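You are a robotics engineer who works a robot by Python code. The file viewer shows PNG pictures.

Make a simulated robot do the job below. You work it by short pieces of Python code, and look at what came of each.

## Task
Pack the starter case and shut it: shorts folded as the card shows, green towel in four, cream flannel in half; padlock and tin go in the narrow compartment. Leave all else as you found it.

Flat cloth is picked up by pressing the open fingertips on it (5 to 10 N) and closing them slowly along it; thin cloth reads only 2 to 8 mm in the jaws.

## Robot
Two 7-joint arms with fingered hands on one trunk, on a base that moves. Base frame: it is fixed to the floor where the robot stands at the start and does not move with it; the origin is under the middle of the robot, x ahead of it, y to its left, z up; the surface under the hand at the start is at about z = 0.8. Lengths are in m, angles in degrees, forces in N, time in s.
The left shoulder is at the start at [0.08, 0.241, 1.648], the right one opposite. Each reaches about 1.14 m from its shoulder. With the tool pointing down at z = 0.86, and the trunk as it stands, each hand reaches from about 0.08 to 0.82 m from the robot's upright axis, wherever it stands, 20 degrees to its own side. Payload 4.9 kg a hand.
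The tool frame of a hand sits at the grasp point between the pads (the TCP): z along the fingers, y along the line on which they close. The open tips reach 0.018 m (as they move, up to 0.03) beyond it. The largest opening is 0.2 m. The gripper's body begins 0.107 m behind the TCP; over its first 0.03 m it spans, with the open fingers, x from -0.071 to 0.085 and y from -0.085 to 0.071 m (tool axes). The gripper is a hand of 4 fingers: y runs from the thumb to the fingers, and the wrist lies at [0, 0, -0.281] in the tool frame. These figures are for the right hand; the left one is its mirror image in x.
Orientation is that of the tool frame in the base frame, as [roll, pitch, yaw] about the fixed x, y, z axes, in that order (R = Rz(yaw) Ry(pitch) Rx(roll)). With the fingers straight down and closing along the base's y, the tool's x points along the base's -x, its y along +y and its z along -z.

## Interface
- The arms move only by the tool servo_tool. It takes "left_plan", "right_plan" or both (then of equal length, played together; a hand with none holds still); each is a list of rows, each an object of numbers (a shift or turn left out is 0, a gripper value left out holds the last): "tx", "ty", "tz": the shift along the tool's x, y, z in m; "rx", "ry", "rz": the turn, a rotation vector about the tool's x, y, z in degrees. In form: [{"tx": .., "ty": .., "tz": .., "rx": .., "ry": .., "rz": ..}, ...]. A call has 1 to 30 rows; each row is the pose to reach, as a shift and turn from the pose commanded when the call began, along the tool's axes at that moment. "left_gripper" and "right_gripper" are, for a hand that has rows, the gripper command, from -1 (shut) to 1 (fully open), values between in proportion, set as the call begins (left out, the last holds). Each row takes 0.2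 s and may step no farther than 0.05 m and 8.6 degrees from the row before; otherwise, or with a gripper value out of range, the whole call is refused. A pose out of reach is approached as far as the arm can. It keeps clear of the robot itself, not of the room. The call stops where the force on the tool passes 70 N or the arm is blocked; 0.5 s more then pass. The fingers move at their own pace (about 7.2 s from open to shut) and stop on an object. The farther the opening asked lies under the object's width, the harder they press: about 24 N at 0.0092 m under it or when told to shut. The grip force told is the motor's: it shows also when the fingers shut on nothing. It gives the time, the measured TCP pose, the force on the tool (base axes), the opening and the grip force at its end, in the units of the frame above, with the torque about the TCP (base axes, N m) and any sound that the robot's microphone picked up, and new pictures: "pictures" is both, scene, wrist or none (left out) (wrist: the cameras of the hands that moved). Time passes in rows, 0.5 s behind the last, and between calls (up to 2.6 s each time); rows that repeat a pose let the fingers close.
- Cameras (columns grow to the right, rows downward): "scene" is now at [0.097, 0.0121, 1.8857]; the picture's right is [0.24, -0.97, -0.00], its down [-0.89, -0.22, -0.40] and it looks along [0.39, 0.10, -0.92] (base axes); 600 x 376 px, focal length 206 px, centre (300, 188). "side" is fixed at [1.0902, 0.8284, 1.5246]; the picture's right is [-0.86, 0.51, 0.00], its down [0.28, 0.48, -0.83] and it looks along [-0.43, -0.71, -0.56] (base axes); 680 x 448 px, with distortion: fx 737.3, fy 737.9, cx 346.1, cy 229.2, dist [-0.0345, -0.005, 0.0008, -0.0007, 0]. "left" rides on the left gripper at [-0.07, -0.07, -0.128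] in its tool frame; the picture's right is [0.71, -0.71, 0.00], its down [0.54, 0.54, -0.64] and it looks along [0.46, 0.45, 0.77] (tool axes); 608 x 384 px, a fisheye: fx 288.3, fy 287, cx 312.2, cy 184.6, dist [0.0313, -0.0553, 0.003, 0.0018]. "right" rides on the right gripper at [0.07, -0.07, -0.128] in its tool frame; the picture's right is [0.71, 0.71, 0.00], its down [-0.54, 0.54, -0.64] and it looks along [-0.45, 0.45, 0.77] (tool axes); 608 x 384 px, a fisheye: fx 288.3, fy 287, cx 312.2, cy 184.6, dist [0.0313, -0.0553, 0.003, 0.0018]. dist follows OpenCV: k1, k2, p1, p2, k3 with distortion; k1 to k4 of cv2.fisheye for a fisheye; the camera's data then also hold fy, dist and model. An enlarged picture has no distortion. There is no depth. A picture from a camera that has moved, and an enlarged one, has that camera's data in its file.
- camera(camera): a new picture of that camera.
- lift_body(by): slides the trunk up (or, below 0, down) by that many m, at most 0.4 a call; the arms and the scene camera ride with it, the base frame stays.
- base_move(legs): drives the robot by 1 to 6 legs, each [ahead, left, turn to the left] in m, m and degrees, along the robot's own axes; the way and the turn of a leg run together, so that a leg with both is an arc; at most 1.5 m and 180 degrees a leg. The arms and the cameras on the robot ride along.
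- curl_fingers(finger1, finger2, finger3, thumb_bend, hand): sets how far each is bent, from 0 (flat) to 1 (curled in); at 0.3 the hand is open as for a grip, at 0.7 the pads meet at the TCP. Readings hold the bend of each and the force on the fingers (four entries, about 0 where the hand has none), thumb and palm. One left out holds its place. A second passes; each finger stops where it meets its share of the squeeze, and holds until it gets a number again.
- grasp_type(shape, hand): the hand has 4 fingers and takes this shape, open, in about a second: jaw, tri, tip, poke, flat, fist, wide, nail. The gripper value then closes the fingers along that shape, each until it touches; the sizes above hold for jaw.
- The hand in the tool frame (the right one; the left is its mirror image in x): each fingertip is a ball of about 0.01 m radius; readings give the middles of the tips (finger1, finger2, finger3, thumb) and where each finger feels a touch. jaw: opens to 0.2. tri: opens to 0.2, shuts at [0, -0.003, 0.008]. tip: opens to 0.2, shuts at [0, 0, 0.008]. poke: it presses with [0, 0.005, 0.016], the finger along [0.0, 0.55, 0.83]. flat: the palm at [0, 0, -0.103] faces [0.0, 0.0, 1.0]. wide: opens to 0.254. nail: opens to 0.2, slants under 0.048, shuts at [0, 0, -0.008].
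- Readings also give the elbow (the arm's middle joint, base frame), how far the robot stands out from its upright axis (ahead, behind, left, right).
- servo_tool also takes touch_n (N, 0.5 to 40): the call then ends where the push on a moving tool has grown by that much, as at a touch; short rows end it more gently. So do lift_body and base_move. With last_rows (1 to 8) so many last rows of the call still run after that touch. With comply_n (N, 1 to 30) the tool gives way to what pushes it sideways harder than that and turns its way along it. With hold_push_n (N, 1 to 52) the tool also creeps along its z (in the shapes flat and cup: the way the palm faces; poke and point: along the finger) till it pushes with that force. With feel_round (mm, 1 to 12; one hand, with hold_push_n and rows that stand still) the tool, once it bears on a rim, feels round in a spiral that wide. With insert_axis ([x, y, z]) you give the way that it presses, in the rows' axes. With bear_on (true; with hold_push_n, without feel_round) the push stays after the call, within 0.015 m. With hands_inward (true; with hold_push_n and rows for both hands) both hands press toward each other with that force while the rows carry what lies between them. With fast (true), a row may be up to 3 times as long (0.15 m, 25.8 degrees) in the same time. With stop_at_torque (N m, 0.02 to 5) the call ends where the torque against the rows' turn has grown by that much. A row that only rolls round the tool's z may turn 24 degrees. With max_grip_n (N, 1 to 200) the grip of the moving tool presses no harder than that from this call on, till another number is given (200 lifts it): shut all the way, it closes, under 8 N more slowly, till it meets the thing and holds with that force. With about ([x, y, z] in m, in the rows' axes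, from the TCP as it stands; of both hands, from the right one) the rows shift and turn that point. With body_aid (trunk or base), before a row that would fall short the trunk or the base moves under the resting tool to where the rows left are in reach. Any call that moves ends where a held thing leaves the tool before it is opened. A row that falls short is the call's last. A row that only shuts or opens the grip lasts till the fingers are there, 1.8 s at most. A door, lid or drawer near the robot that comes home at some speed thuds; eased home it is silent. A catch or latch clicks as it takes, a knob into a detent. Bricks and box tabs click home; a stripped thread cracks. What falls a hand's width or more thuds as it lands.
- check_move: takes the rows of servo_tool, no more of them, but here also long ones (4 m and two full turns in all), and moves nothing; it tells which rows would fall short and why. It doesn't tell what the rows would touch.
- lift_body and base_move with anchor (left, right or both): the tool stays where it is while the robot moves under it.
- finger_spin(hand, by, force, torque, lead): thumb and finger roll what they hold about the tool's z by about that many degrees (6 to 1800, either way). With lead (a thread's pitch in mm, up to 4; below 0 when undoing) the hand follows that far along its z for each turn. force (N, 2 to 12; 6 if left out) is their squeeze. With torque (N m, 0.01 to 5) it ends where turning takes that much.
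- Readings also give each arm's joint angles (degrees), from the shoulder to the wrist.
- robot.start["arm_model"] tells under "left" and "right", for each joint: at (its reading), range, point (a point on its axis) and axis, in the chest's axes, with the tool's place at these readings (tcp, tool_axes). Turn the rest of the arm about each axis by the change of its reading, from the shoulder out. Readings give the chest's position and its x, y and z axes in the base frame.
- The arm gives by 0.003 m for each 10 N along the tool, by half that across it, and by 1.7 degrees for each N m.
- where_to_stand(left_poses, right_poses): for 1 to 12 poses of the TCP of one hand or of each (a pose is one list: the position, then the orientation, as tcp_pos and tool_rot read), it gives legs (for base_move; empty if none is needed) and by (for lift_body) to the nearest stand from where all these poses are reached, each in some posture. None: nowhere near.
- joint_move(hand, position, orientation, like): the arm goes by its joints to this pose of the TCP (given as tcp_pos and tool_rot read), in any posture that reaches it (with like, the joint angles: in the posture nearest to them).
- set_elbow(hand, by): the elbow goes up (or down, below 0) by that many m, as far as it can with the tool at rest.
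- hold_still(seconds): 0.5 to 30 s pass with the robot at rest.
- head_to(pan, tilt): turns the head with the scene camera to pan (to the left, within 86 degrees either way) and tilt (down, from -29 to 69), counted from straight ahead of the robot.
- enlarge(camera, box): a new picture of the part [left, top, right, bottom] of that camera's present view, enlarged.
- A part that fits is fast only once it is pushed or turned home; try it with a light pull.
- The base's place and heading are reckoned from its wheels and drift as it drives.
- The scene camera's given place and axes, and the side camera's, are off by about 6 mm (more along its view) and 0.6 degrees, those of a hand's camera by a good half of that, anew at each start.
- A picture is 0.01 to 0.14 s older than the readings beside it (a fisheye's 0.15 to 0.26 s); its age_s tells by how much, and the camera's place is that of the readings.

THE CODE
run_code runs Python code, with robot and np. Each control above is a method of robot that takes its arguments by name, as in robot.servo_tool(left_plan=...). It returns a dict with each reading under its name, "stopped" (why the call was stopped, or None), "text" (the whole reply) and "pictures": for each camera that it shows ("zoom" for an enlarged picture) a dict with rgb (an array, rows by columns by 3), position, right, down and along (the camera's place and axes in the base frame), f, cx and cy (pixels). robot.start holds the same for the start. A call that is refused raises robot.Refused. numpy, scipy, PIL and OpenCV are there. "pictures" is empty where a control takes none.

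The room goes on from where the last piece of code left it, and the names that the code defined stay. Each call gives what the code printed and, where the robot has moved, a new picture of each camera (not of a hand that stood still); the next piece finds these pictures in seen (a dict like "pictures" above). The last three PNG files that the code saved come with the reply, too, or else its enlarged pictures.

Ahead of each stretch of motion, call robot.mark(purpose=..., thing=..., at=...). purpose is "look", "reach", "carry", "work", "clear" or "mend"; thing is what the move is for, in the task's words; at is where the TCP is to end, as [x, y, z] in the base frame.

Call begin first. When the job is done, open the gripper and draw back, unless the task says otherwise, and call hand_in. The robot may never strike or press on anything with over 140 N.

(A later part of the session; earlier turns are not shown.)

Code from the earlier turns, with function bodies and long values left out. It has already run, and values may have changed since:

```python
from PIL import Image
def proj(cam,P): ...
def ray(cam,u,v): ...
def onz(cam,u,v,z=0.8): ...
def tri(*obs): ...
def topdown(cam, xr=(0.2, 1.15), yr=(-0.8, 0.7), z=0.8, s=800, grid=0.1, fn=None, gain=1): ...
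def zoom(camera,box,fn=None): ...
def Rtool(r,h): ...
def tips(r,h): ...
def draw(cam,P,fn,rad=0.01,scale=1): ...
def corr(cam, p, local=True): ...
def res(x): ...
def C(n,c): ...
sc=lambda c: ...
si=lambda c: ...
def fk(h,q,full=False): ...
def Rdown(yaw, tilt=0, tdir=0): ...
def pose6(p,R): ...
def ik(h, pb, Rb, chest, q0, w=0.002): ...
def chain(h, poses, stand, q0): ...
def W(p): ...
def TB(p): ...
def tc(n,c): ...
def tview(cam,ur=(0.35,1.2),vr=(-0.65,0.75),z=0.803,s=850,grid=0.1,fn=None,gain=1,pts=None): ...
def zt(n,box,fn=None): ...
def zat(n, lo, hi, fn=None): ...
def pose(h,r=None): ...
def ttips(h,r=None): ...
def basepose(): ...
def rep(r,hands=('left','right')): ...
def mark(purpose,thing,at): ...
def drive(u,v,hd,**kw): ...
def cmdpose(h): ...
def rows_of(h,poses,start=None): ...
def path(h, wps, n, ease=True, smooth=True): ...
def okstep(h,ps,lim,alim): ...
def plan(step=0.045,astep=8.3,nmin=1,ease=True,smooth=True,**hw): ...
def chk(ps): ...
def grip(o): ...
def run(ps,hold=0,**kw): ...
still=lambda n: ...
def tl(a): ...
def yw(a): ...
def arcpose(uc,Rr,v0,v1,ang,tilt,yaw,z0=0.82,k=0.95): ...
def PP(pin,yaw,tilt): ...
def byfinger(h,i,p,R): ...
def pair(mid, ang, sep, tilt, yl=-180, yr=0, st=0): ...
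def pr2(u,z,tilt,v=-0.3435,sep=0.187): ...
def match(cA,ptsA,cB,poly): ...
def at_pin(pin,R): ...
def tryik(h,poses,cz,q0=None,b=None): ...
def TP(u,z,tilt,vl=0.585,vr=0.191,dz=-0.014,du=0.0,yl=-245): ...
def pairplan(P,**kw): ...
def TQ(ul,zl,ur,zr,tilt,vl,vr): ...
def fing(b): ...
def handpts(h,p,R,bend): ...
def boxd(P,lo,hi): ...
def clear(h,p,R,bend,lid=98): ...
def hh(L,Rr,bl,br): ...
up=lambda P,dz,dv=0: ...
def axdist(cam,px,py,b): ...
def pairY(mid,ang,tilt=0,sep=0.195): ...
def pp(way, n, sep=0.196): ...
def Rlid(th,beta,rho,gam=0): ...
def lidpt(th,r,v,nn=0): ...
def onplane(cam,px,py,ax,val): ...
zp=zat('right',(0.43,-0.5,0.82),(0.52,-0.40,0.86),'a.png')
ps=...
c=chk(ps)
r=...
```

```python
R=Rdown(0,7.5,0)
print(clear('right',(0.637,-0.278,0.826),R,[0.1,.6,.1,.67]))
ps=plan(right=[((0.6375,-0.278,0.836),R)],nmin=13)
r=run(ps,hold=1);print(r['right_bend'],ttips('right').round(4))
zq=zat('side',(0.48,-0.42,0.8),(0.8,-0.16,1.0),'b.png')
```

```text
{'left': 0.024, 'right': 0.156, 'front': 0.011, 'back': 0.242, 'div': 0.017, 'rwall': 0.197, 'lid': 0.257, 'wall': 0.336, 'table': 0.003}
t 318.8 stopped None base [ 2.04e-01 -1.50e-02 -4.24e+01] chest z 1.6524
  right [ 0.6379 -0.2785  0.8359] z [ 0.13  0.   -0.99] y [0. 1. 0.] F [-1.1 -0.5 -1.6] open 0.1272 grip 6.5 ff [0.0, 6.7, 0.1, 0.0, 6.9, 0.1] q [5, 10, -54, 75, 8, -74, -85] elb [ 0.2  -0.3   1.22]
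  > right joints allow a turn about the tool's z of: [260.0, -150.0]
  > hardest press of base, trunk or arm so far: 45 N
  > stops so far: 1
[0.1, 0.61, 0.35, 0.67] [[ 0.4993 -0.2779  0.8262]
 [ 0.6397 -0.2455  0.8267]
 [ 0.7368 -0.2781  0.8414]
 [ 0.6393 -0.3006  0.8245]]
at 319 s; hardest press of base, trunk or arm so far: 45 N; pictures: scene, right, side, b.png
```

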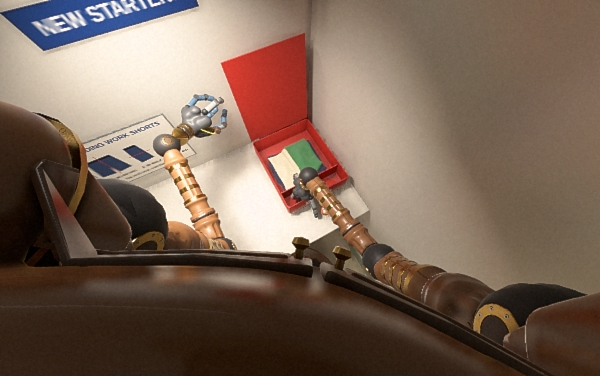

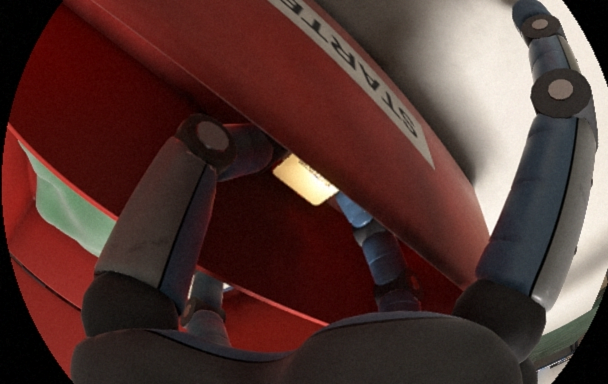

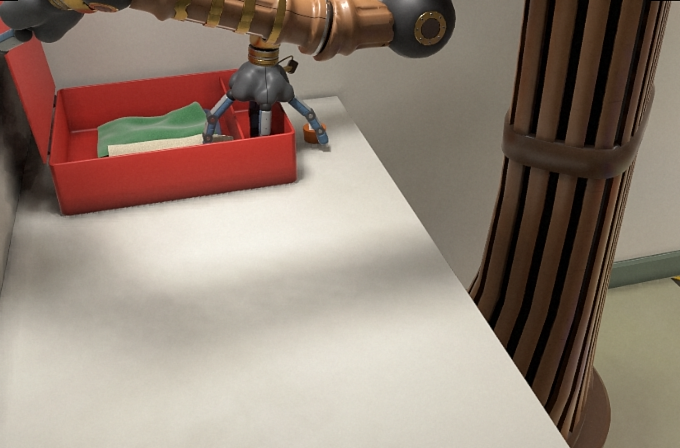

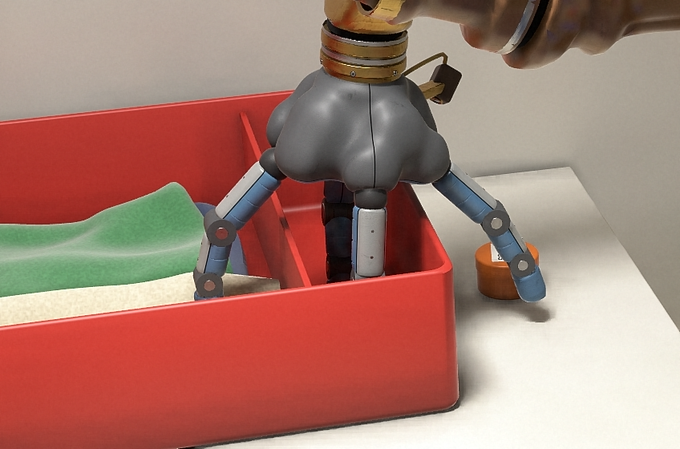

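```python
ps=plan(right=[((0.6375,-0.278,0.8245),R)],nmin=6,ease=False)
r=run(ps,touch_n=6);print(r['right_bend'],ttips('right').round(4))
```

```text
t 320.8 stopped stopped in row 6 (right hand): the force on the tool changed by as much as was asked; the commanded pose now lies on the row's line, as far along as the tool got base [ 2.04e-01 -1.50e-02 -4.24e+01] chest z 1.6524
  right [ 0.6377 -0.2783  0.8286] z [ 0.13  0.   -0.99] y [-0.  1. -0.] F [-0.2 -1.4 -0.6] open 0.127 grip 8.5 ff [0.0, 7.9, 0.1, 0.0, 7.8, 0.0] q [5, 11, -54, 74, 8, -73, -86] elb [ 0.2  -0.3   1.22]
  > right joints allow a turn about the tool's z of: [260.0, -150.0]
  > hardest press of base, trunk or arm so far: 45 N
  > stops so far: 1
  > stopped in row 6 (right hand): the force on the tool changed by as much as was asked; the commanded pose now lies on the row's line, as far along as the tool got
[0.1, 0.6, 0.24, 0.67] [[ 0.4992 -0.2787  0.8191]
 [ 0.6393 -0.2453  0.8193]
 [ 0.7562 -0.2779  0.8438]
 [ 0.6393 -0.3004  0.8172]]
at 321 s; hardest press of base, trunk or arm so far: 45 N; pictures: scene, right, side
```

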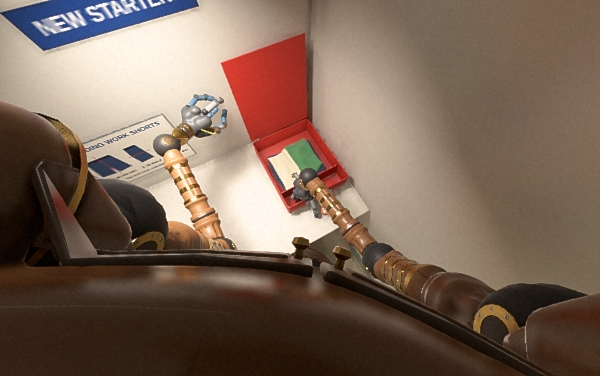

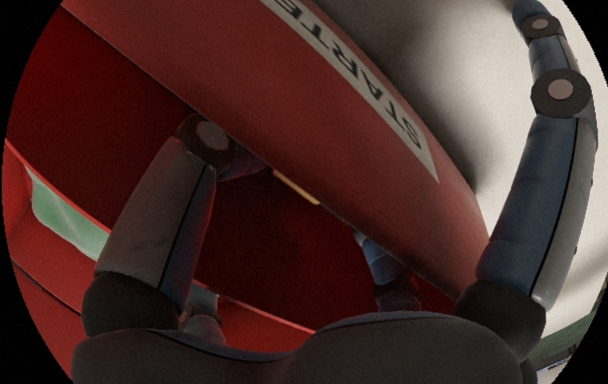

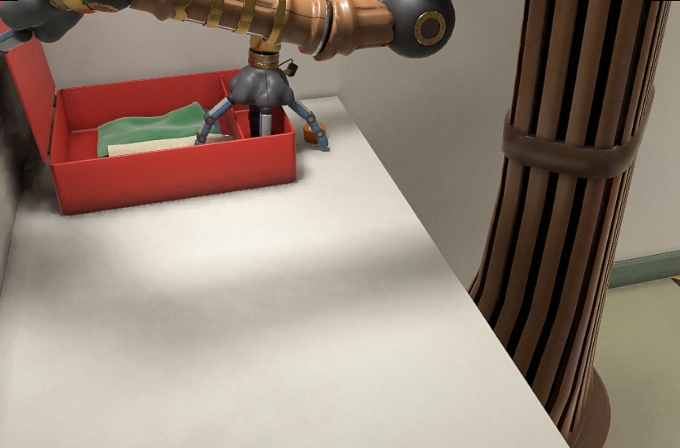

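```python
mark('clear','padlock',(0.63,-0.28,0.95))
r=rep(robot.curl_fingers(finger2=0.56,thumb_bend=0.58,hand='right'),('right',));print(r['right_bend'],ttips('right').round(4))
ps=plan(right=[((0.634,-0.278,0.90),R,0.55),((0.622,-0.283,0.952),R,1.0)],nmin=8)
r=run(ps)
r=rep(robot.curl_fingers(finger2=0.56,finger3=0.42,thumb_bend=0.56,hand='right'),('right',));print(r['right_bend'],r['right_fingertips'])
zq=zat('side',(0.46,-0.38,0.8),(0.54,-0.30,0.84),'b.png')
zp=zat('right',(0.58,-0.33,0.8),(0.68,-0.22,0.83),'a.png')
zn=zat('scene',(0.46,-0.38,0.8),(0.54,-0.30,0.84),'c.png')
```

```text
t 321.9 stopped None base [ 2.04e-01 -1.50e-02 -4.24e+01] chest z 1.6524
  right [ 0.6376 -0.2786  0.8285] z [ 0.13  0.   -0.99] y [-0.  1.  0.] F [-0.1 -1.8 -1. ] open 0.1315 grip 0.0 ff [0.0, 0.0, 0.0, 0.0, 0.0, 0.0] q [5, 11, -54, 74, 8, -73, -86] elb [ 0.2  -0.3   1.22]
  > hardest press of base, trunk or arm so far: 45 N
  > stops so far: 1
[0.1, 0.56, 0.0, 0.57] [[ 0.499  -0.2789  0.819 ]
 [ 0.6381 -0.2327  0.8209]
 [ 0.7753 -0.2779  0.857 ]
 [ 0.638  -0.3212  0.8201]]
t 323.9 stopped None base [ 2.04e-01 -1.50e-02 -4.24e+01] chest z 1.6524
  right [ 0.6216 -0.2824  0.9518] z [ 0.13 -0.01 -0.99] y [-0.    1.   -0.01] F [ 0.7 -0.7 -1.7] open 0.1313 grip 0.0 ff [0.1, 0.0, 0.0, 0.1, 0.1, 0.0] q [9, 5, -52, 95, 4, -91, -90] elb [ 0.17 -0.28  1.21]
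  > right joints allow a turn about the tool's z of: [260.0, -160.0]
  > hardest press of base, trunk or arm so far: 45 N
  > stops so far: 1
t 325.1 stopped None base [ 2.04e-01 -1.50e-02 -4.24e+01] chest z 1.6524
  right [ 0.6216 -0.2821  0.9515] z [ 0.13 -0.   -0.99] y [-0.    1.   -0.01] F [ 0.6 -0.8 -1.7] open 0.132 grip 0.0 ff [0.1, 0.0, 0.0, 0.0, 0.1, 0.1] q [9, 6, -52, 95, 4, -91, -90] elb [ 0.17 -0.28  1.21]
  > hardest press of base, trunk or arm so far: 45 N
  > stops so far: 1
[0.1, 0.56, 0.34, 0.56] [[0.1386, 0.0001, -0.0087], [0.0003, 0.0458, 0.0077], [-0.0986, 0.0002, 0.0093], [0.0001, -0.045, 0.0078]]
at 325 s; hardest press of base, trunk or arm so far: 45 N; pictures: scene, right, side, b.png, a.png, c.png
```

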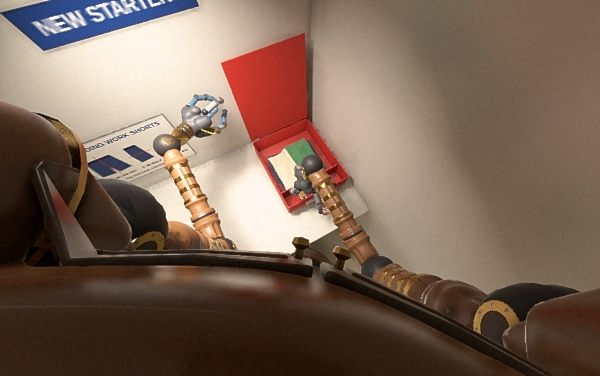

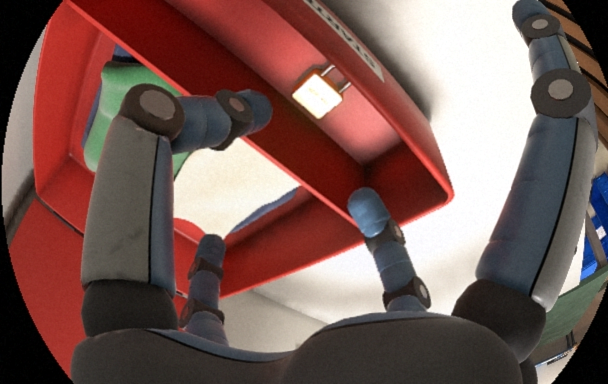

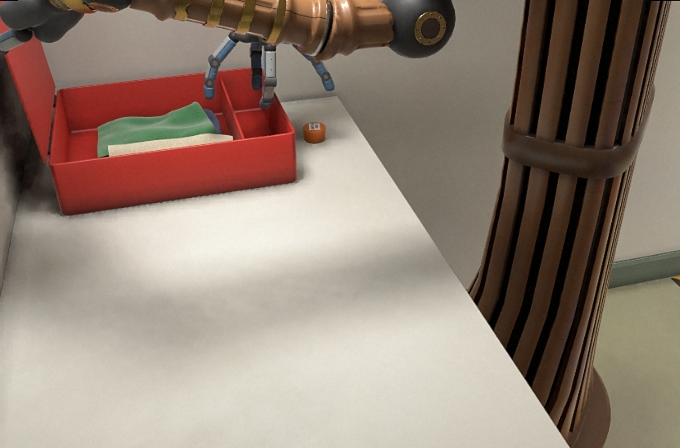

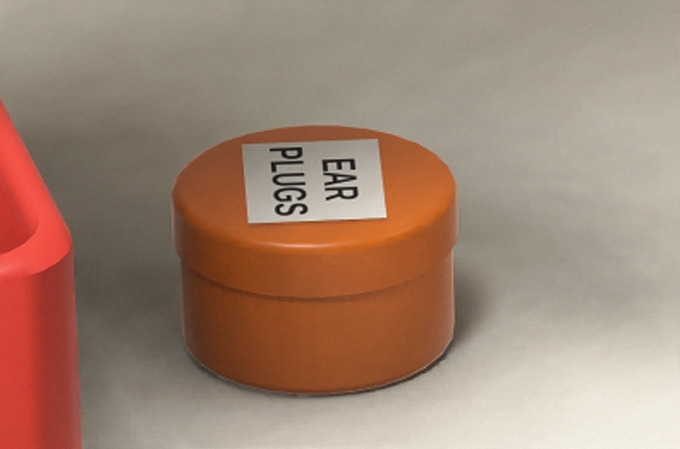

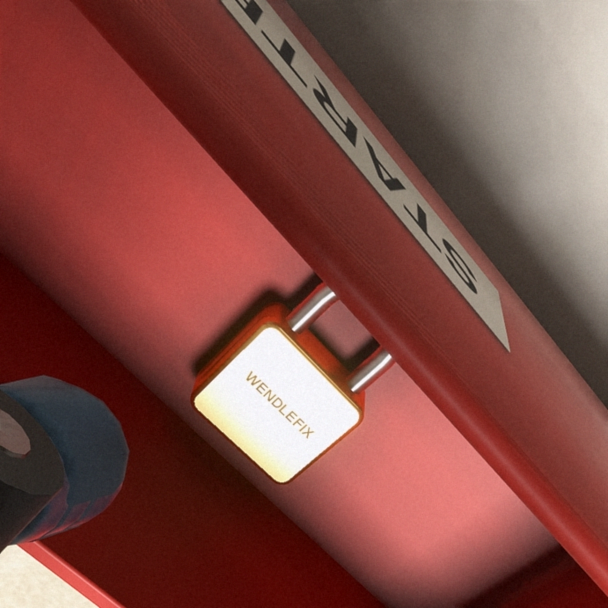

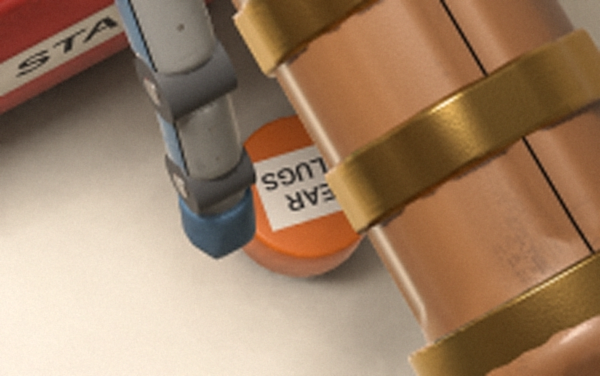

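```python
RT_=Rdown(-47,7.5,-47);BR=[0.1,.56,.42,.56]
ps=plan(right=[((0.54,-0.32,0.952),Rdown(-28,7.5,-28),0.45),((0.497,-0.336,0.925),RT_,0.8),((0.497,-0.336,0.885),RT_,1.0)],nmin=12)
print([min(clear('right',*p,BR).items(),key=lambda x:x[1]) for p in ps['right']]);print(clear('right',(0.501,-0.336,0.8325),RT_,BR))
c=chk(ps)
if 'every row is in reach' in c['text'] and min(min(clear('right',*p,BR).values()) for p in ps['right'])>0.008:
    mark('reach','tin',(0.501,-0.336,0.833))
    r=run(ps,hold=1);print(r['right_bend'])
    cr=tc('right',robot.camera(camera='right')['pictures']['right'])
    Image.fromarray(np.hstack([tview(cr,(0.44,0.62),(-0.42,-0.26),z=z_,s=3500,grid=0.01,gain=1.2,pts=ttips('right')) for z_ in (0.83,0.877)])).save('a.png')
    zq=zat('side',(0.42,-0.42,0.8),(0.64,-0.16,1.0),'b.png')
```

```text
[('front', 0.03), ('front', 0.025), ('front', 0.025), ('front', 0.025), ('front', 0.027), ('front', 0.032), ('front', 0.029), ('front', 0.024), ('front', 0.024), ('front', 0.019), ('front', 0.018), ('front', 0.017)]
{'left': 0.102, 'right': 0.107, 'front': 0.009, 'back': 0.45, 'div': 0.101, 'rwall': 0.154, 'lid': 0.457, 'wall': 0.544, 'table': 0.009}
12 rows: every row is in reach
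right fingertips at the last pose, as now bent (base frame): [[0.323, -0.335, 0.876], [0.426, -0.44, 0.877], [0.43, -0.548, 0.889], [0.346, -0.481, 0.877]]
t 327.9 stopped None base [ 2.04e-01 -1.50e-02 -4.24e+01] chest z 1.6527
  right [ 0.4973 -0.3358  0.8844] z [ 0.09 -0.1  -0.99] y [0.73 0.68 0.  ] F [ 0.2 -1.   1.2] open 0.132 grip 0.1 ff [0.0, 0.0, 0.0, 0.0, 0.0, 0.1] q [20, -15, -41, 100, -13, -82, -65] elb [ 0.08 -0.16  1.21]
  > right joints allow a turn about the tool's z of: [0.0, -110.0]
  > hardest press of base, trunk or arm so far: 45 N
  > stops so far: 1
[0.1, 0.56, 0.42, 0.56]
at 328 s; hardest press of base, trunk or arm so far: 45 N; pictures: scene, right, side, a.png, b.png
```

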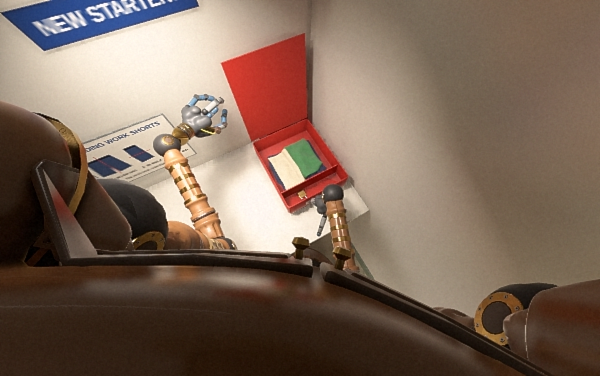

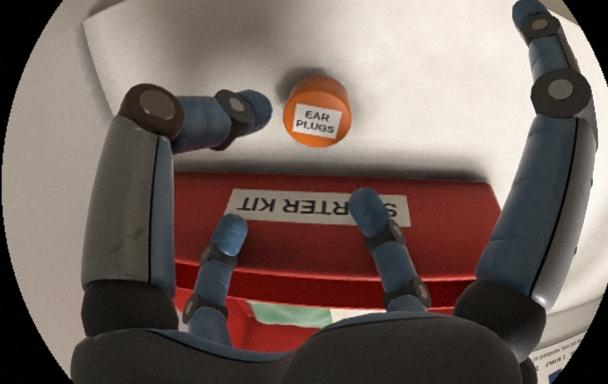

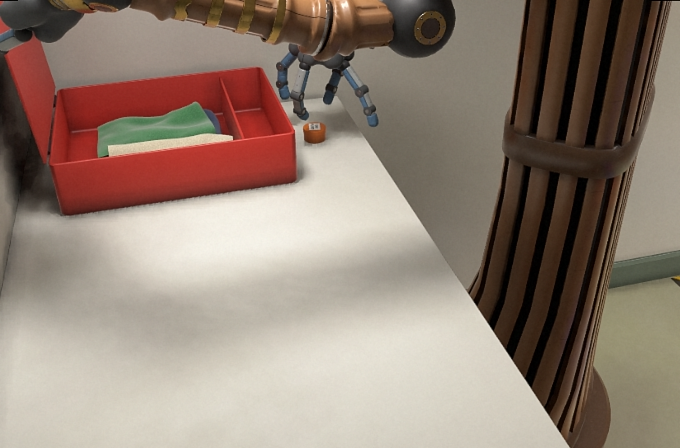

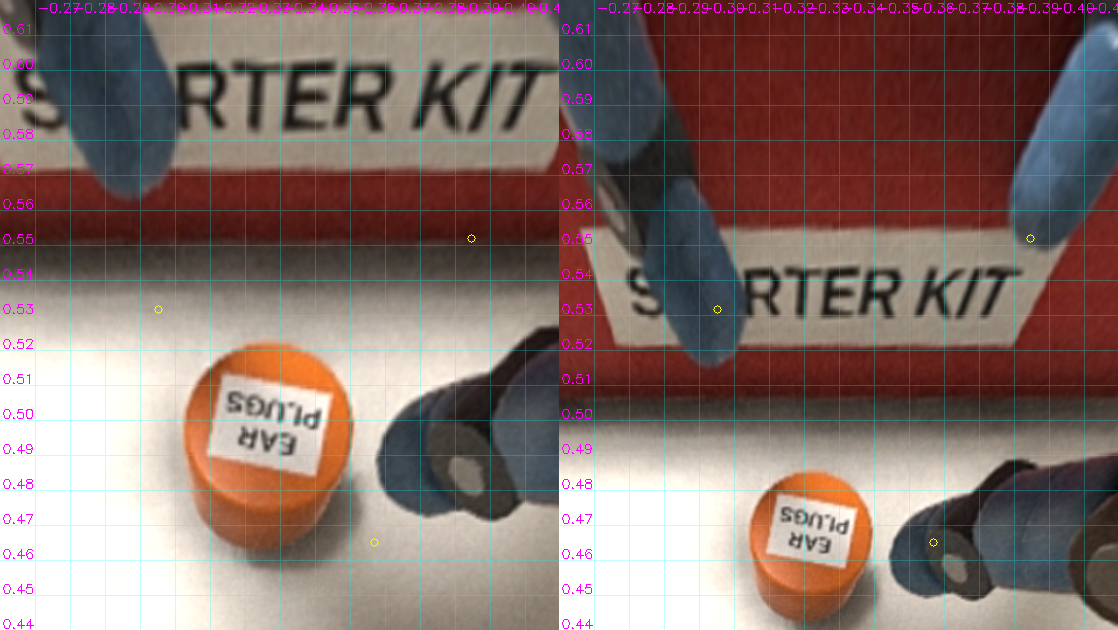

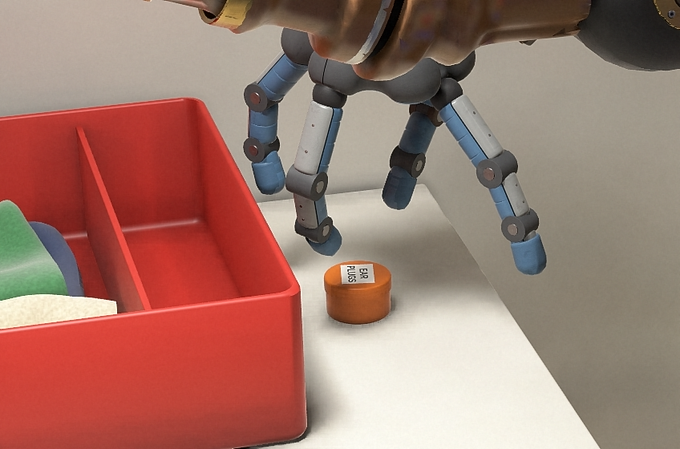

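```python
ps=plan(right=[((0.5,-0.337,0.8315),RT_)],nmin=7)
r=run(ps,hold=1);print(ttips('right').round(4))
if not r['stopped'] and np.linalg.norm(r['right_contact_force'])<6:
    r=rep(robot.curl_fingers(finger2=0.8,thumb_bend=0.8,hand='right'),('right',));print(r['right_bend'],ttips('right').round(4))
    t=ttips('right');print('tips apart',np.linalg.norm(t[1]-t[3]))
    if min(r['right_finger forces'][1],r['right_finger forces'][4])>3:
        mark('carry','tin',(0.63,-0.39,0.838))
        r=run(plan(right=[((0.498,-0.337,0.857),RT_)],nmin=4));print(r['right_fingertips'])
    zq=zat('side',(0.44,-0.40,0.8),(0.58,-0.26,0.9),'b.png')
```

```text
t 329.6 stopped None base [ 2.04e-01 -1.50e-02 -4.24e+01] chest z 1.6527
  right [ 0.5001 -0.3363  0.8317] z [ 0.09 -0.1  -0.99] y [0.73 0.68 0.  ] F [ 0.  -1.2 -0.3] open 0.132 grip 0.1 ff [0.0, 0.1, 0.0, 0.1, 0.0, 0.1] q [20, -13, -41, 91, -12, -75, -63] elb [ 0.09 -0.17  1.21]
  > right joints allow a turn about the tool's z of: [70.0, -110.0]
  > hardest press of base, trunk or arm so far: 45 N
  > stops so far: 1
[[ 0.406  -0.2346  0.822 ]
 [ 0.5342 -0.3057  0.8241]
 [ 0.5547 -0.3952  0.8343]
 [ 0.4677 -0.3675  0.8239]]
t 330.9 stopped None base [ 2.04e-01 -1.50e-02 -4.24e+01] chest z 1.6528
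  right [ 0.4992 -0.337   0.8339] z [ 0.09 -0.1  -0.99] y [0.73 0.68 0.  ] F [-1.6 -2.   4.7] open 0.1277 grip 11.6 ff [0.0, 10.5, 0.1, 0.0, 12.4, 0.0] q [20, -13, -41, 92, -12, -75, -63] elb [ 0.09 -0.17  1.21]
  > hardest press of base, trunk or arm so far: 45 N
  > stops so far: 1
[0.1, 0.58, 0.42, 0.69] [[ 0.4052 -0.2353  0.8242]
 [ 0.5287 -0.3119  0.823 ]
 [ 0.5538 -0.396   0.8365]
 [ 0.4835 -0.3536  0.8226]]
tips apart 0.06150162599476534
t 332.2 stopped None base [ 2.04e-01 -1.50e-02 -4.24e+01] chest z 1.6522
  right [ 0.4982 -0.3367  0.8549] z [ 0.09 -0.09 -0.99] y [0.73 0.69 0.  ] F [-0.1 -2.  -1.2] open 0.1272 grip 10.3 ff [0.0, 10.3, 0.1, 0.0, 10.1, 0.1] q [21, -14, -41, 96, -12, -78, -65] elb [ 0.09 -0.16  1.21]
  > right joints allow a turn about the tool's z of: [20.0, -110.0]
  > hardest press of base, trunk or arm so far: 45 N
  > stops so far: 1
[[0.1386, 0.0001, -0.0087], [0.0002, 0.0398, 0.0114], [-0.08, 0.0, 0.0081], [0.0004, -0.0215, 0.0128]]
at 332 s; hardest press of base, trunk or arm so far: 45 N; pictures: scene, right, side, b.png
```

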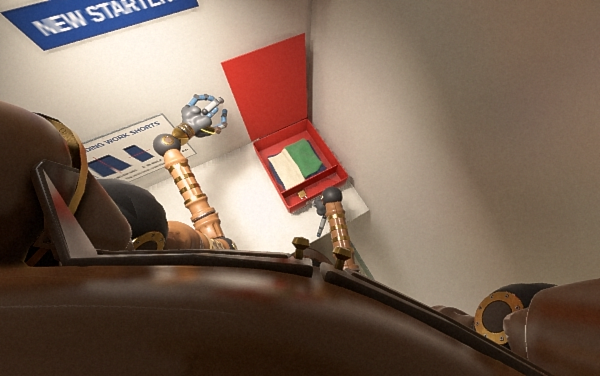

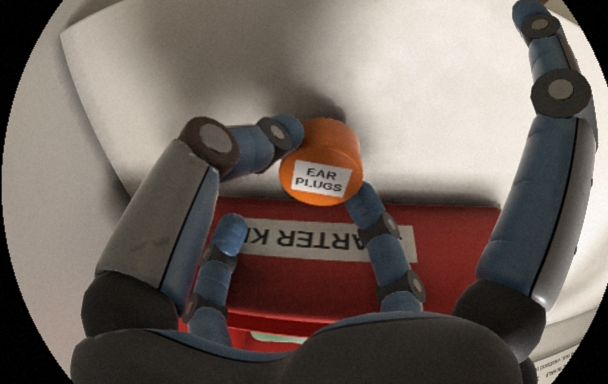

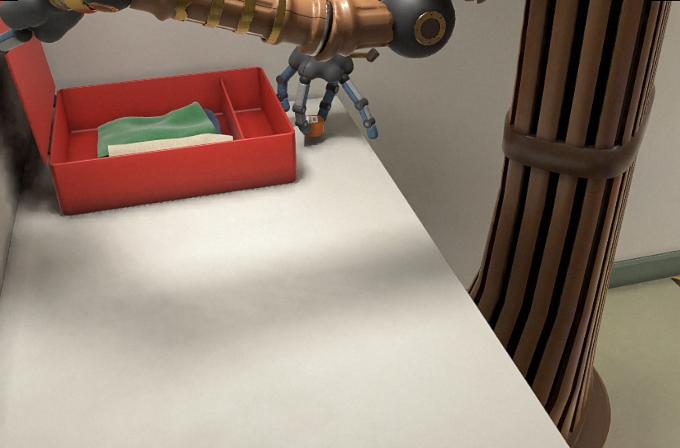

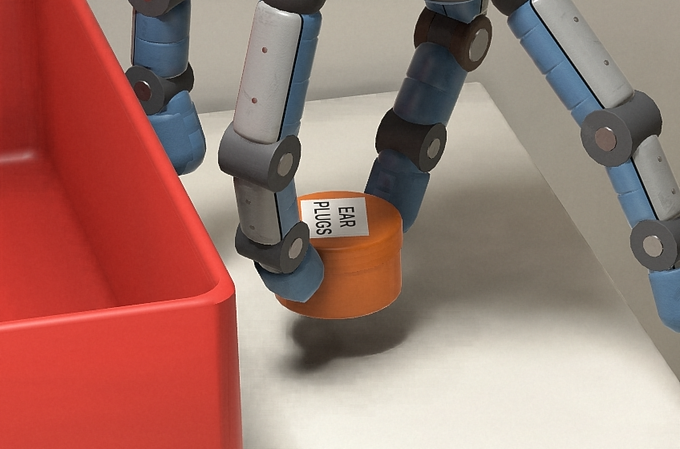

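```python
R=Rdown(0,7.5,0)
ps=plan(right=[((0.5,-0.34,0.925),RT_,0.3),((0.555,-0.367,0.968),Rdown(-25,7.5,-25),0.65),((0.629,-0.395,0.962),R,1.0)],nmin=14)
print([min(clear('right',*p,[0.1,.58,.42,.69]).items(),key=lambda x:x[1]) for p in ps['right']][::2]);c=chk(ps)
if 'every row is in reach' in c['text']:
    r=run(ps)
    if not r['stopped']:
        r=rep(robot.curl_fingers(finger3=0.0,hand='right'),('right',));print(r['right_bend'],r['right_fingertips'])
        cr=tc('right',robot.camera(camera='right')['pictures']['right'])
        Image.fromarray(np.hstack([tview(cr,(0.54,0.76),(-0.5,-0.27),z=z_,s=2500,grid=0.02,gain=1.3,pts=ttips('right')) for z_ in (0.908,0.958)])).save('a.png')
        zq=zat('side',(0.56,-0.52,0.8),(0.8,-0.26,1.0),'b.png')
```

```text
[('front', 0.014), ('front', 0.016), ('front', 0.022), ('front', 0.04), ('front', 0.042), ('front', 0.041), ('front', 0.046)]
14 rows: every row is in reach
right fingertips at the last pose, as now bent (base frame): [[0.363, -0.515, 0.954], [0.509, -0.515, 0.95], [0.573, -0.576, 0.964], [0.492, -0.575, 0.95]]
t 335.7 stopped None base [ 2.04e-01 -1.50e-02 -4.24e+01] chest z 1.6522
  right [ 0.6293 -0.3951  0.9619] z [ 0.13  0.   -0.99] y [0. 1. 0.] F [-0.5 -0.5 -0.9] open 0.1272 grip 9.7 ff [0.1, 10.2, 0.0, 0.0, 10.0, 0.0] q [13, 10, -44, 92, 8, -92, -100] elb [ 0.18 -0.32  1.22]
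  > right joints allow a turn about the tool's z of: [270.0, -140.0]
  > hardest press of base, trunk or arm so far: 45 N
  > stops so far: 1
t 336.8 stopped None base [ 2.04e-01 -1.50e-02 -4.24e+01] chest z 1.6522
  right [ 0.6294 -0.3954  0.9617] z [ 0.13  0.   -0.99] y [0. 1. 0.] F [-0.3 -0.5 -0.8] open 0.1272 grip 10.3 ff [0.0, 10.3, 0.0, 0.0, 10.2, 0.0] q [13, 10, -44, 92, 8, -92, -100] elb [ 0.18 -0.32  1.22]
  > hardest press of base, trunk or arm so far: 45 N
  > stops so far: 1
[0.1, 0.57, 0.22, 0.69] [[0.1386, 0.0001, -0.0087], [-0.0004, 0.0408, 0.0121], [-0.1231, -0.0003, -0.0015], [0.0004, -0.0215, 0.0128]]
at 337 s; hardest press of base, trunk or arm so far: 45 N; pictures: scene, right, side, a.png, b.png
```

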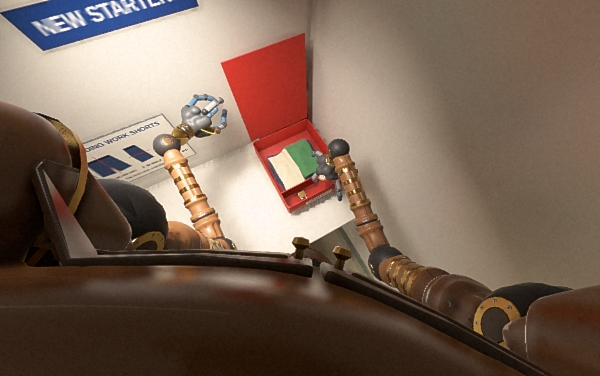

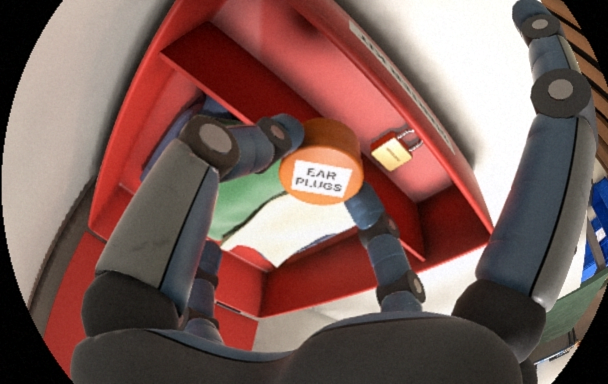

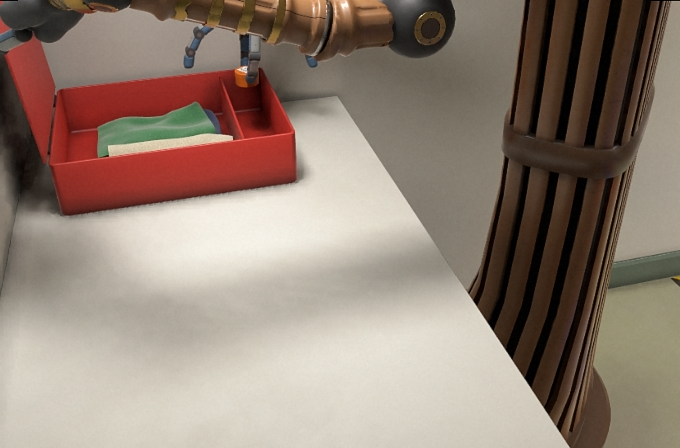

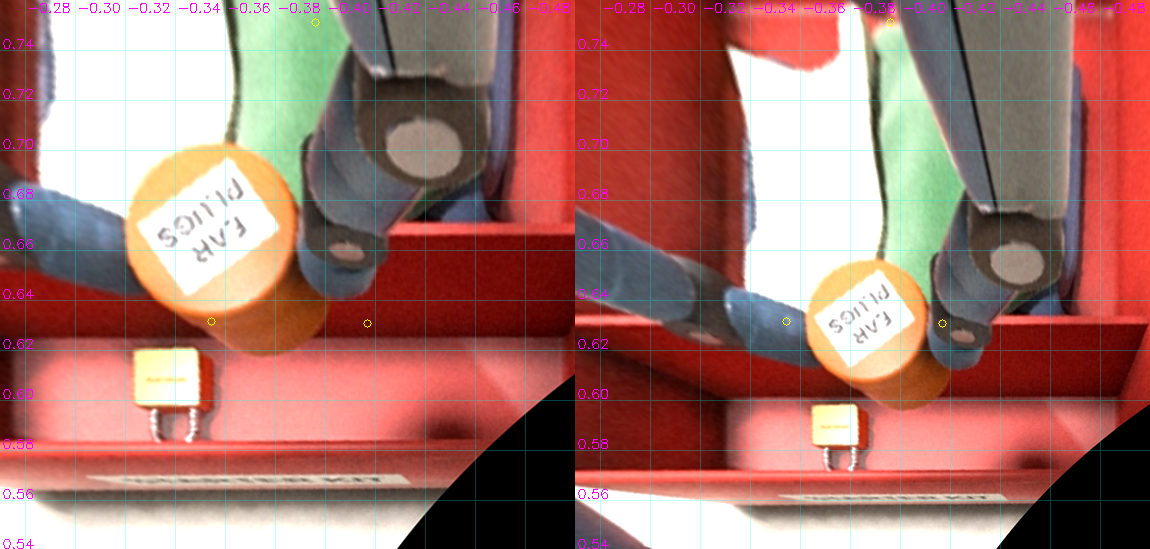

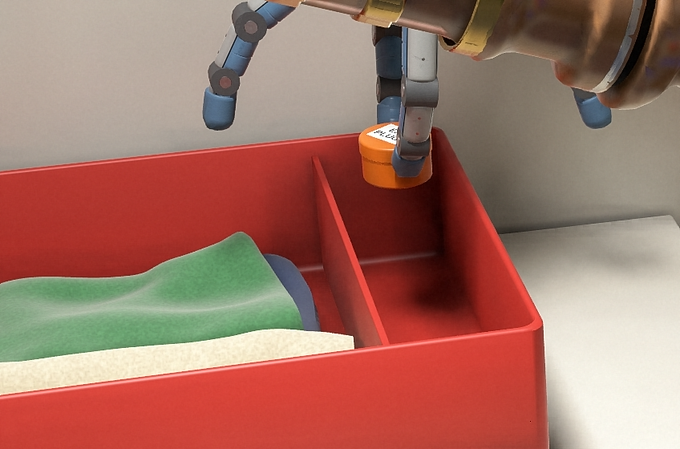

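```python
r=run(plan(right=[((0.627,-0.395,0.85),R)],nmin=11));print(r['right_bend'],ttips('right').round(4))
if not r['stopped'] and np.linalg.norm(r['right_contact_force'])<6:
    r=run(plan(right=[((0.627,-0.395,0.835),R)],nmin=6,ease=False),touch_n=6);print(r['right_bend'],ttips('right').round(4))
zq=zat('side',(0.5,-0.52,0.8),(0.85,-0.26,1.0),'b.png')
```

```text
t 339.5 stopped None base [ 2.04e-01 -1.50e-02 -4.24e+01] chest z 1.6523
  right [ 0.6263 -0.3951  0.8505] z [ 0.13 -0.01 -0.99] y [ 0.    1.   -0.01] F [-0.6 -1.2 -0.8] open 0.1272 grip 10.1 ff [0.0, 10.3, 0.1, 0.0, 10.1, 0.0] q [13, 11, -48, 76, 9, -76, -99] elb [ 0.19 -0.32  1.22]
  > right joints allow a turn about the tool's z of: [280.0, -140.0]
  > hardest press of base, trunk or arm so far: 45 N
  > stops so far: 1
[0.1, 0.57, 0.2, 0.69] [[ 0.4877 -0.3945  0.8418]
 [ 0.6283 -0.3544  0.8383]
 [ 0.7506 -0.3957  0.8703]
 [ 0.6274 -0.4167  0.8379]]
t 341.2 stopped stopped in row 6 (right hand): the force on the tool changed by as much as was asked; the commanded pose now lies on the row's line, as far along as the tool got base [ 2.04e-01 -1.50e-02 -4.24e+01] chest z 1.6523
  right [ 0.6271 -0.3954  0.8405] z [ 0.13  0.01 -0.99] y [-0.01  1.    0.01] F [ 0.4 -1.   1.8] open 0.1272 grip 10.5 ff [0.1, 10.9, 0.0, 0.0, 10.4, 0.1] q [13, 11, -48, 74, 10, -74, -100] elb [ 0.19 -0.32  1.22]
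  > right joints allow a turn about the tool's z of: [280.0, -140.0]
  > hardest press of base, trunk or arm so far: 45 N
  > stops so far: 1
  > stopped in row 6 (right hand): the force on the tool changed by as much as was asked; the commanded pose now lies on the row's line, as far along as the tool got
[0.1, 0.57, 0.2, 0.69] [[ 0.4885 -0.396   0.8315]
 [ 0.6284 -0.3559  0.8289]
 [ 0.7513 -0.3949  0.8606]
 [ 0.6284 -0.4168  0.8276]]
at 341 s; hardest press of base, trunk or arm so far: 45 N; pictures: scene, right, side, b.png
```

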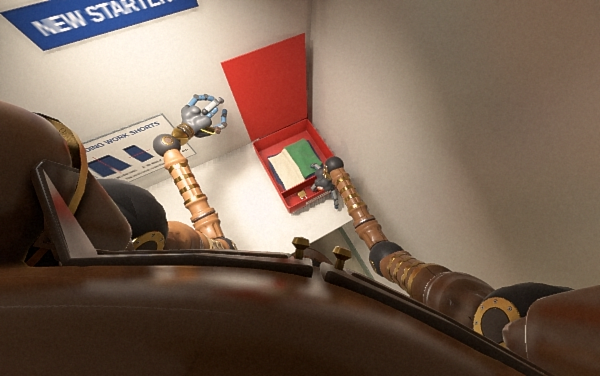

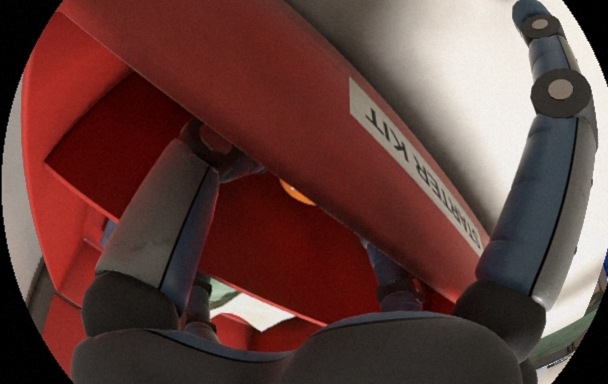

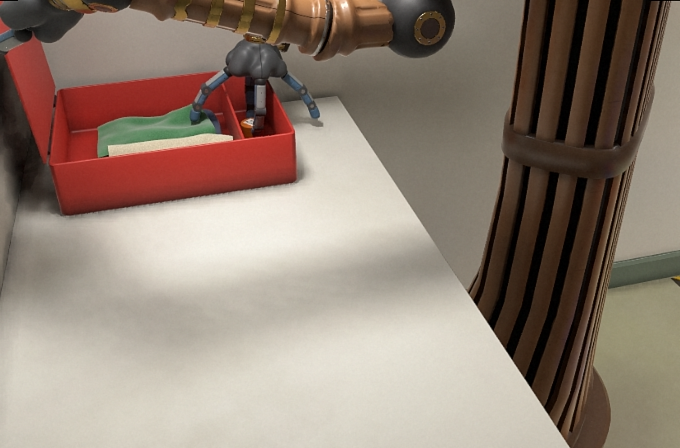

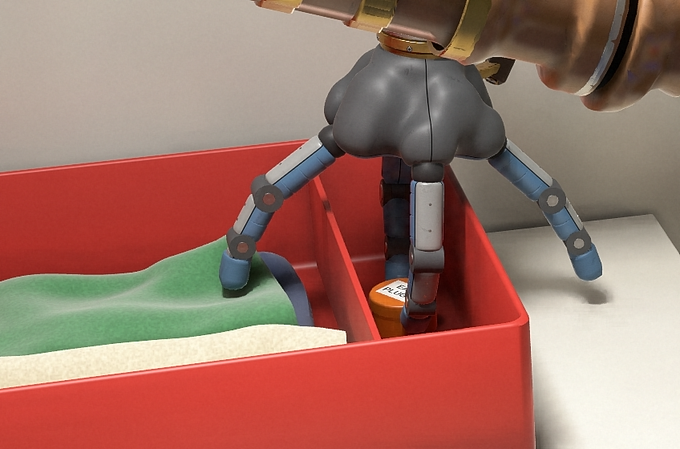

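```python
mark('clear','tin',(0.6,-0.395,0.96))
r=rep(robot.curl_fingers(finger2=0.53,finger3=0.2,thumb_bend=0.59,hand='right'),('right',));print(r['right_bend'],ttips('right').round(4))
r=run(plan(right=[((0.624,-0.395,0.905),R,0.55),((0.61,-0.395,0.96),R,1.0)],nmin=8))
zq=zat('side',(0.58,-0.52,0.8),(1.0,-0.2,0.9),'b.png')
z2=zat('scene',(0.68,-0.52,0.8),(1.0,-0.16,0.88),'a.png')
zr=zat('right',(0.68,-0.51,0.8),(0.86,-0.33,0.89),'c.png')
```

```text
t 342.3 stopped None base [ 2.04e-01 -1.50e-02 -4.24e+01] chest z 1.6523
  right [ 0.6271 -0.3954  0.8401] z [ 0.13  0.   -0.99] y [-0.01  1.    0.  ] F [ 0.6 -1.2  0. ] open 0.1301 grip 0.0 ff [0.0, 0.1, 0.1, 0.1, 0.0, 0.0] q [13, 11, -48, 74, 10, -74, -100] elb [ 0.19 -0.32  1.22]
  > hardest press of base, trunk or arm so far: 45 N
  > stops so far: 1
[0.1, 0.53, 0.2, 0.59] [[ 0.4885 -0.396   0.8309]
 [ 0.6279 -0.3432  0.832 ]
 [ 0.7508 -0.3955  0.8555]
 [ 0.6287 -0.4338  0.8323]]
t 344.3 stopped None base [ 2.04e-01 -1.50e-02 -4.24e+01] chest z 1.6523
  right [ 0.6088 -0.3947  0.9601] z [ 0.13  0.   -0.99] y [0. 1. 0.] F [ 1.3 -1.8 -1.3] open 0.1301 grip 0.0 ff [0.1, 0.0, 0.0, 0.1, 0.1, 0.0] q [17, 6, -46, 95, 6, -92, -103] elb [ 0.17 -0.3   1.21]
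  > right joints allow a turn about the tool's z of: [270.0, -70.0]
  > hardest press of base, trunk or arm so far: 45 N
  > stops so far: 1
at 344 s; hardest press of base, trunk or arm so far: 45 N; pictures: scene, right, side, b.png, a.png, c.png
```

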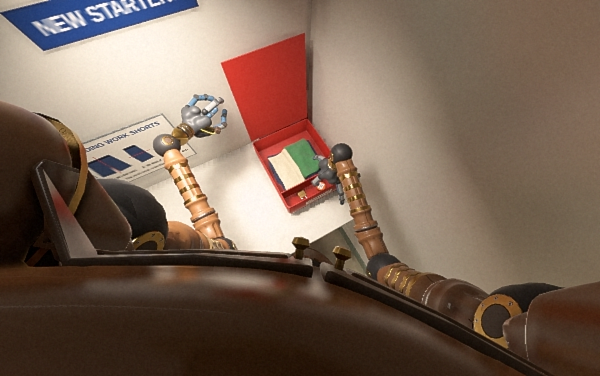

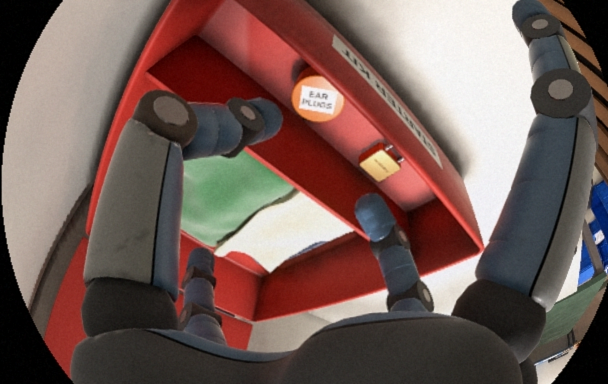

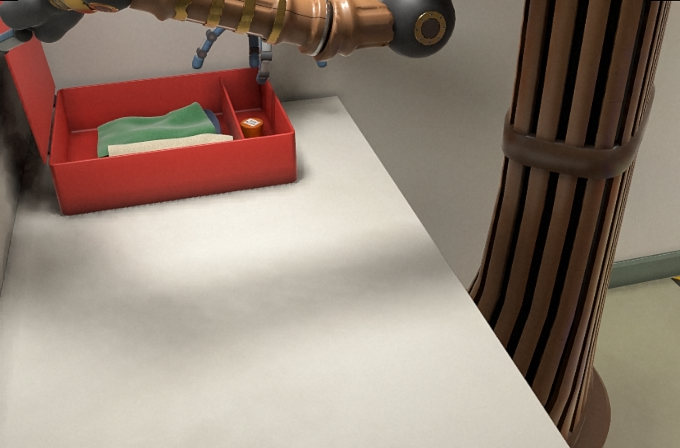

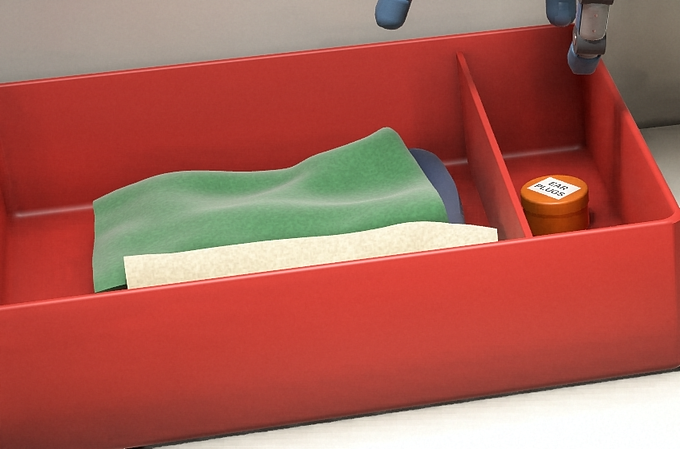

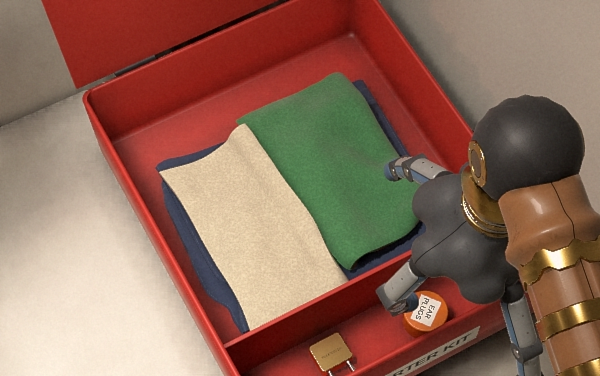

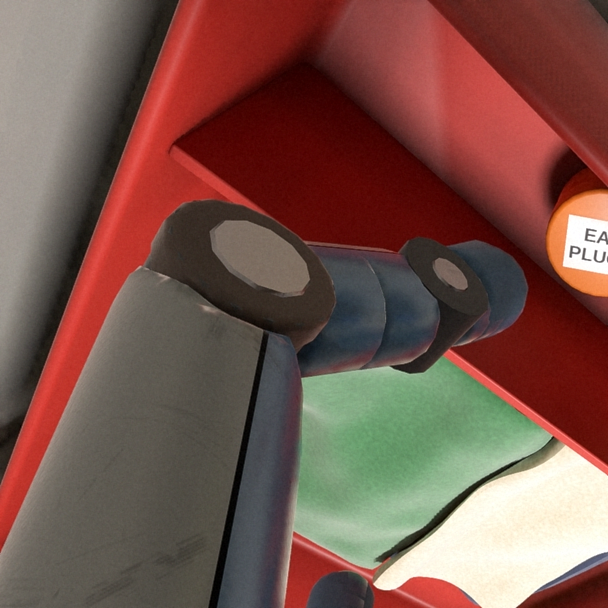

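```python
C=np.array([0.2958,0.0419,1.8877])
for name,px,p in [('near right corner',(390,128),(0.753,-0.472)),('far right corner',(94,203),(0.955,-0.455)),('mid right',(290,167),(0.82,-0.461)),('bulge',(175,171),(0.9,-0.465))]:
    d1=np.r_[p,0.838]-C;d1/=np.linalg.norm(d1);d2=ray(zq,*px);A=np.c_[d1,-d2];t=np.linalg.lstsq(A,zq['position']-C,rcond=None)[0]
    print(name,(C+t[0]*d1).round(3),(zq['position']+t[1]*d2).round(3))
print(tri((zq,124,256),(z2,246,125)))
tview(z2,(0.58,1.03),(-0.53,-0.15),z=0.835,s=1900,grid=0.05,gain=1.5,fn='a.png');
zz=zat('side',(0.7,-0.5,0.82),(0.84,-0.38,0.88),'b.png')
```

```text
near right corner [ 0.742 -0.46   0.863] [ 0.744 -0.46   0.864]
far right corner [ 0.96  -0.459  0.83 ] [ 0.962 -0.459  0.832]
mid right [ 0.818 -0.459  0.842] [ 0.82  -0.46   0.842]
bulge [ 0.896 -0.462  0.844] [ 0.902 -0.463  0.848]
(array([ 0.9348, -0.3186,  0.8519]), [0.0024, 0.0024])
at 344 s; hardest press of base, trunk or arm so far: 45 N; pictures: a.png, b.png
```

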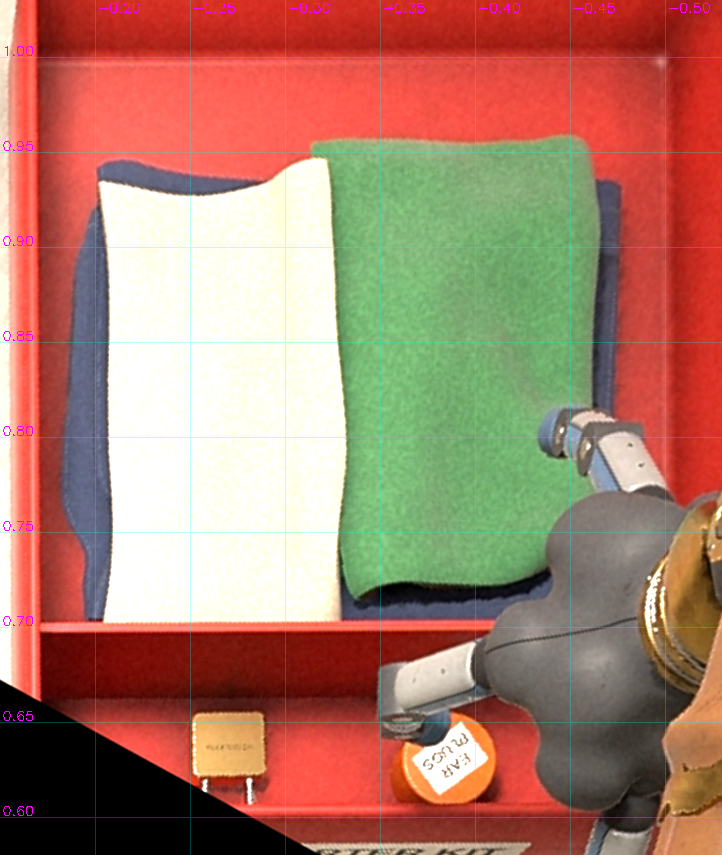

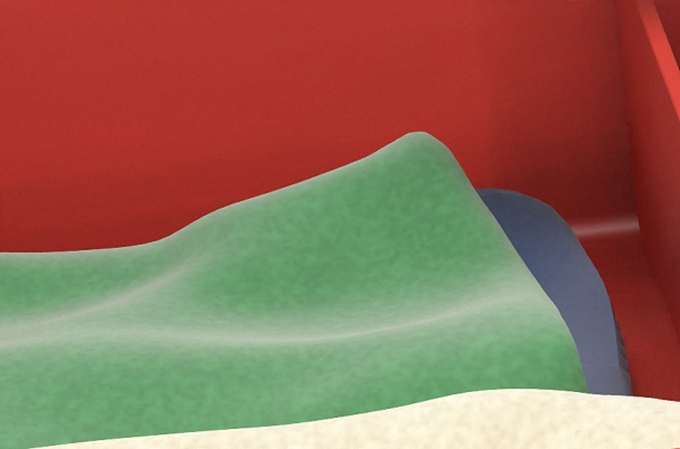

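```python
za=zat('scene',(0.84,-0.33,0.82),(0.96,-0.18,0.84));zb_=zat('scene',(0.69,-0.3,0.82),(0.83,-0.17,0.84))
Image.fromarray(np.vstack([za['rgb'],zb_['rgb']])).resize((900,1128),Image.BICUBIC).save('a.png')
zr=zat('right',(0.86,-0.36,0.82),(0.96,-0.18,0.85),'b.png')
cl=tc('left',robot.camera(camera='left')['pictures']['left']);print(cl['position'],proj(cl,np.array([[0.93,-0.2,0.83],[0.75,-0.2,0.83]])))
```

```text
[ 0.87644069 -0.0405927   1.2687    ] [[   597.83561303     51.38958835]
 [-10000.         -10000.        ]]
at 344 s; hardest press of base, trunk or arm so far: 45 N; pictures: a.png, b.png
```

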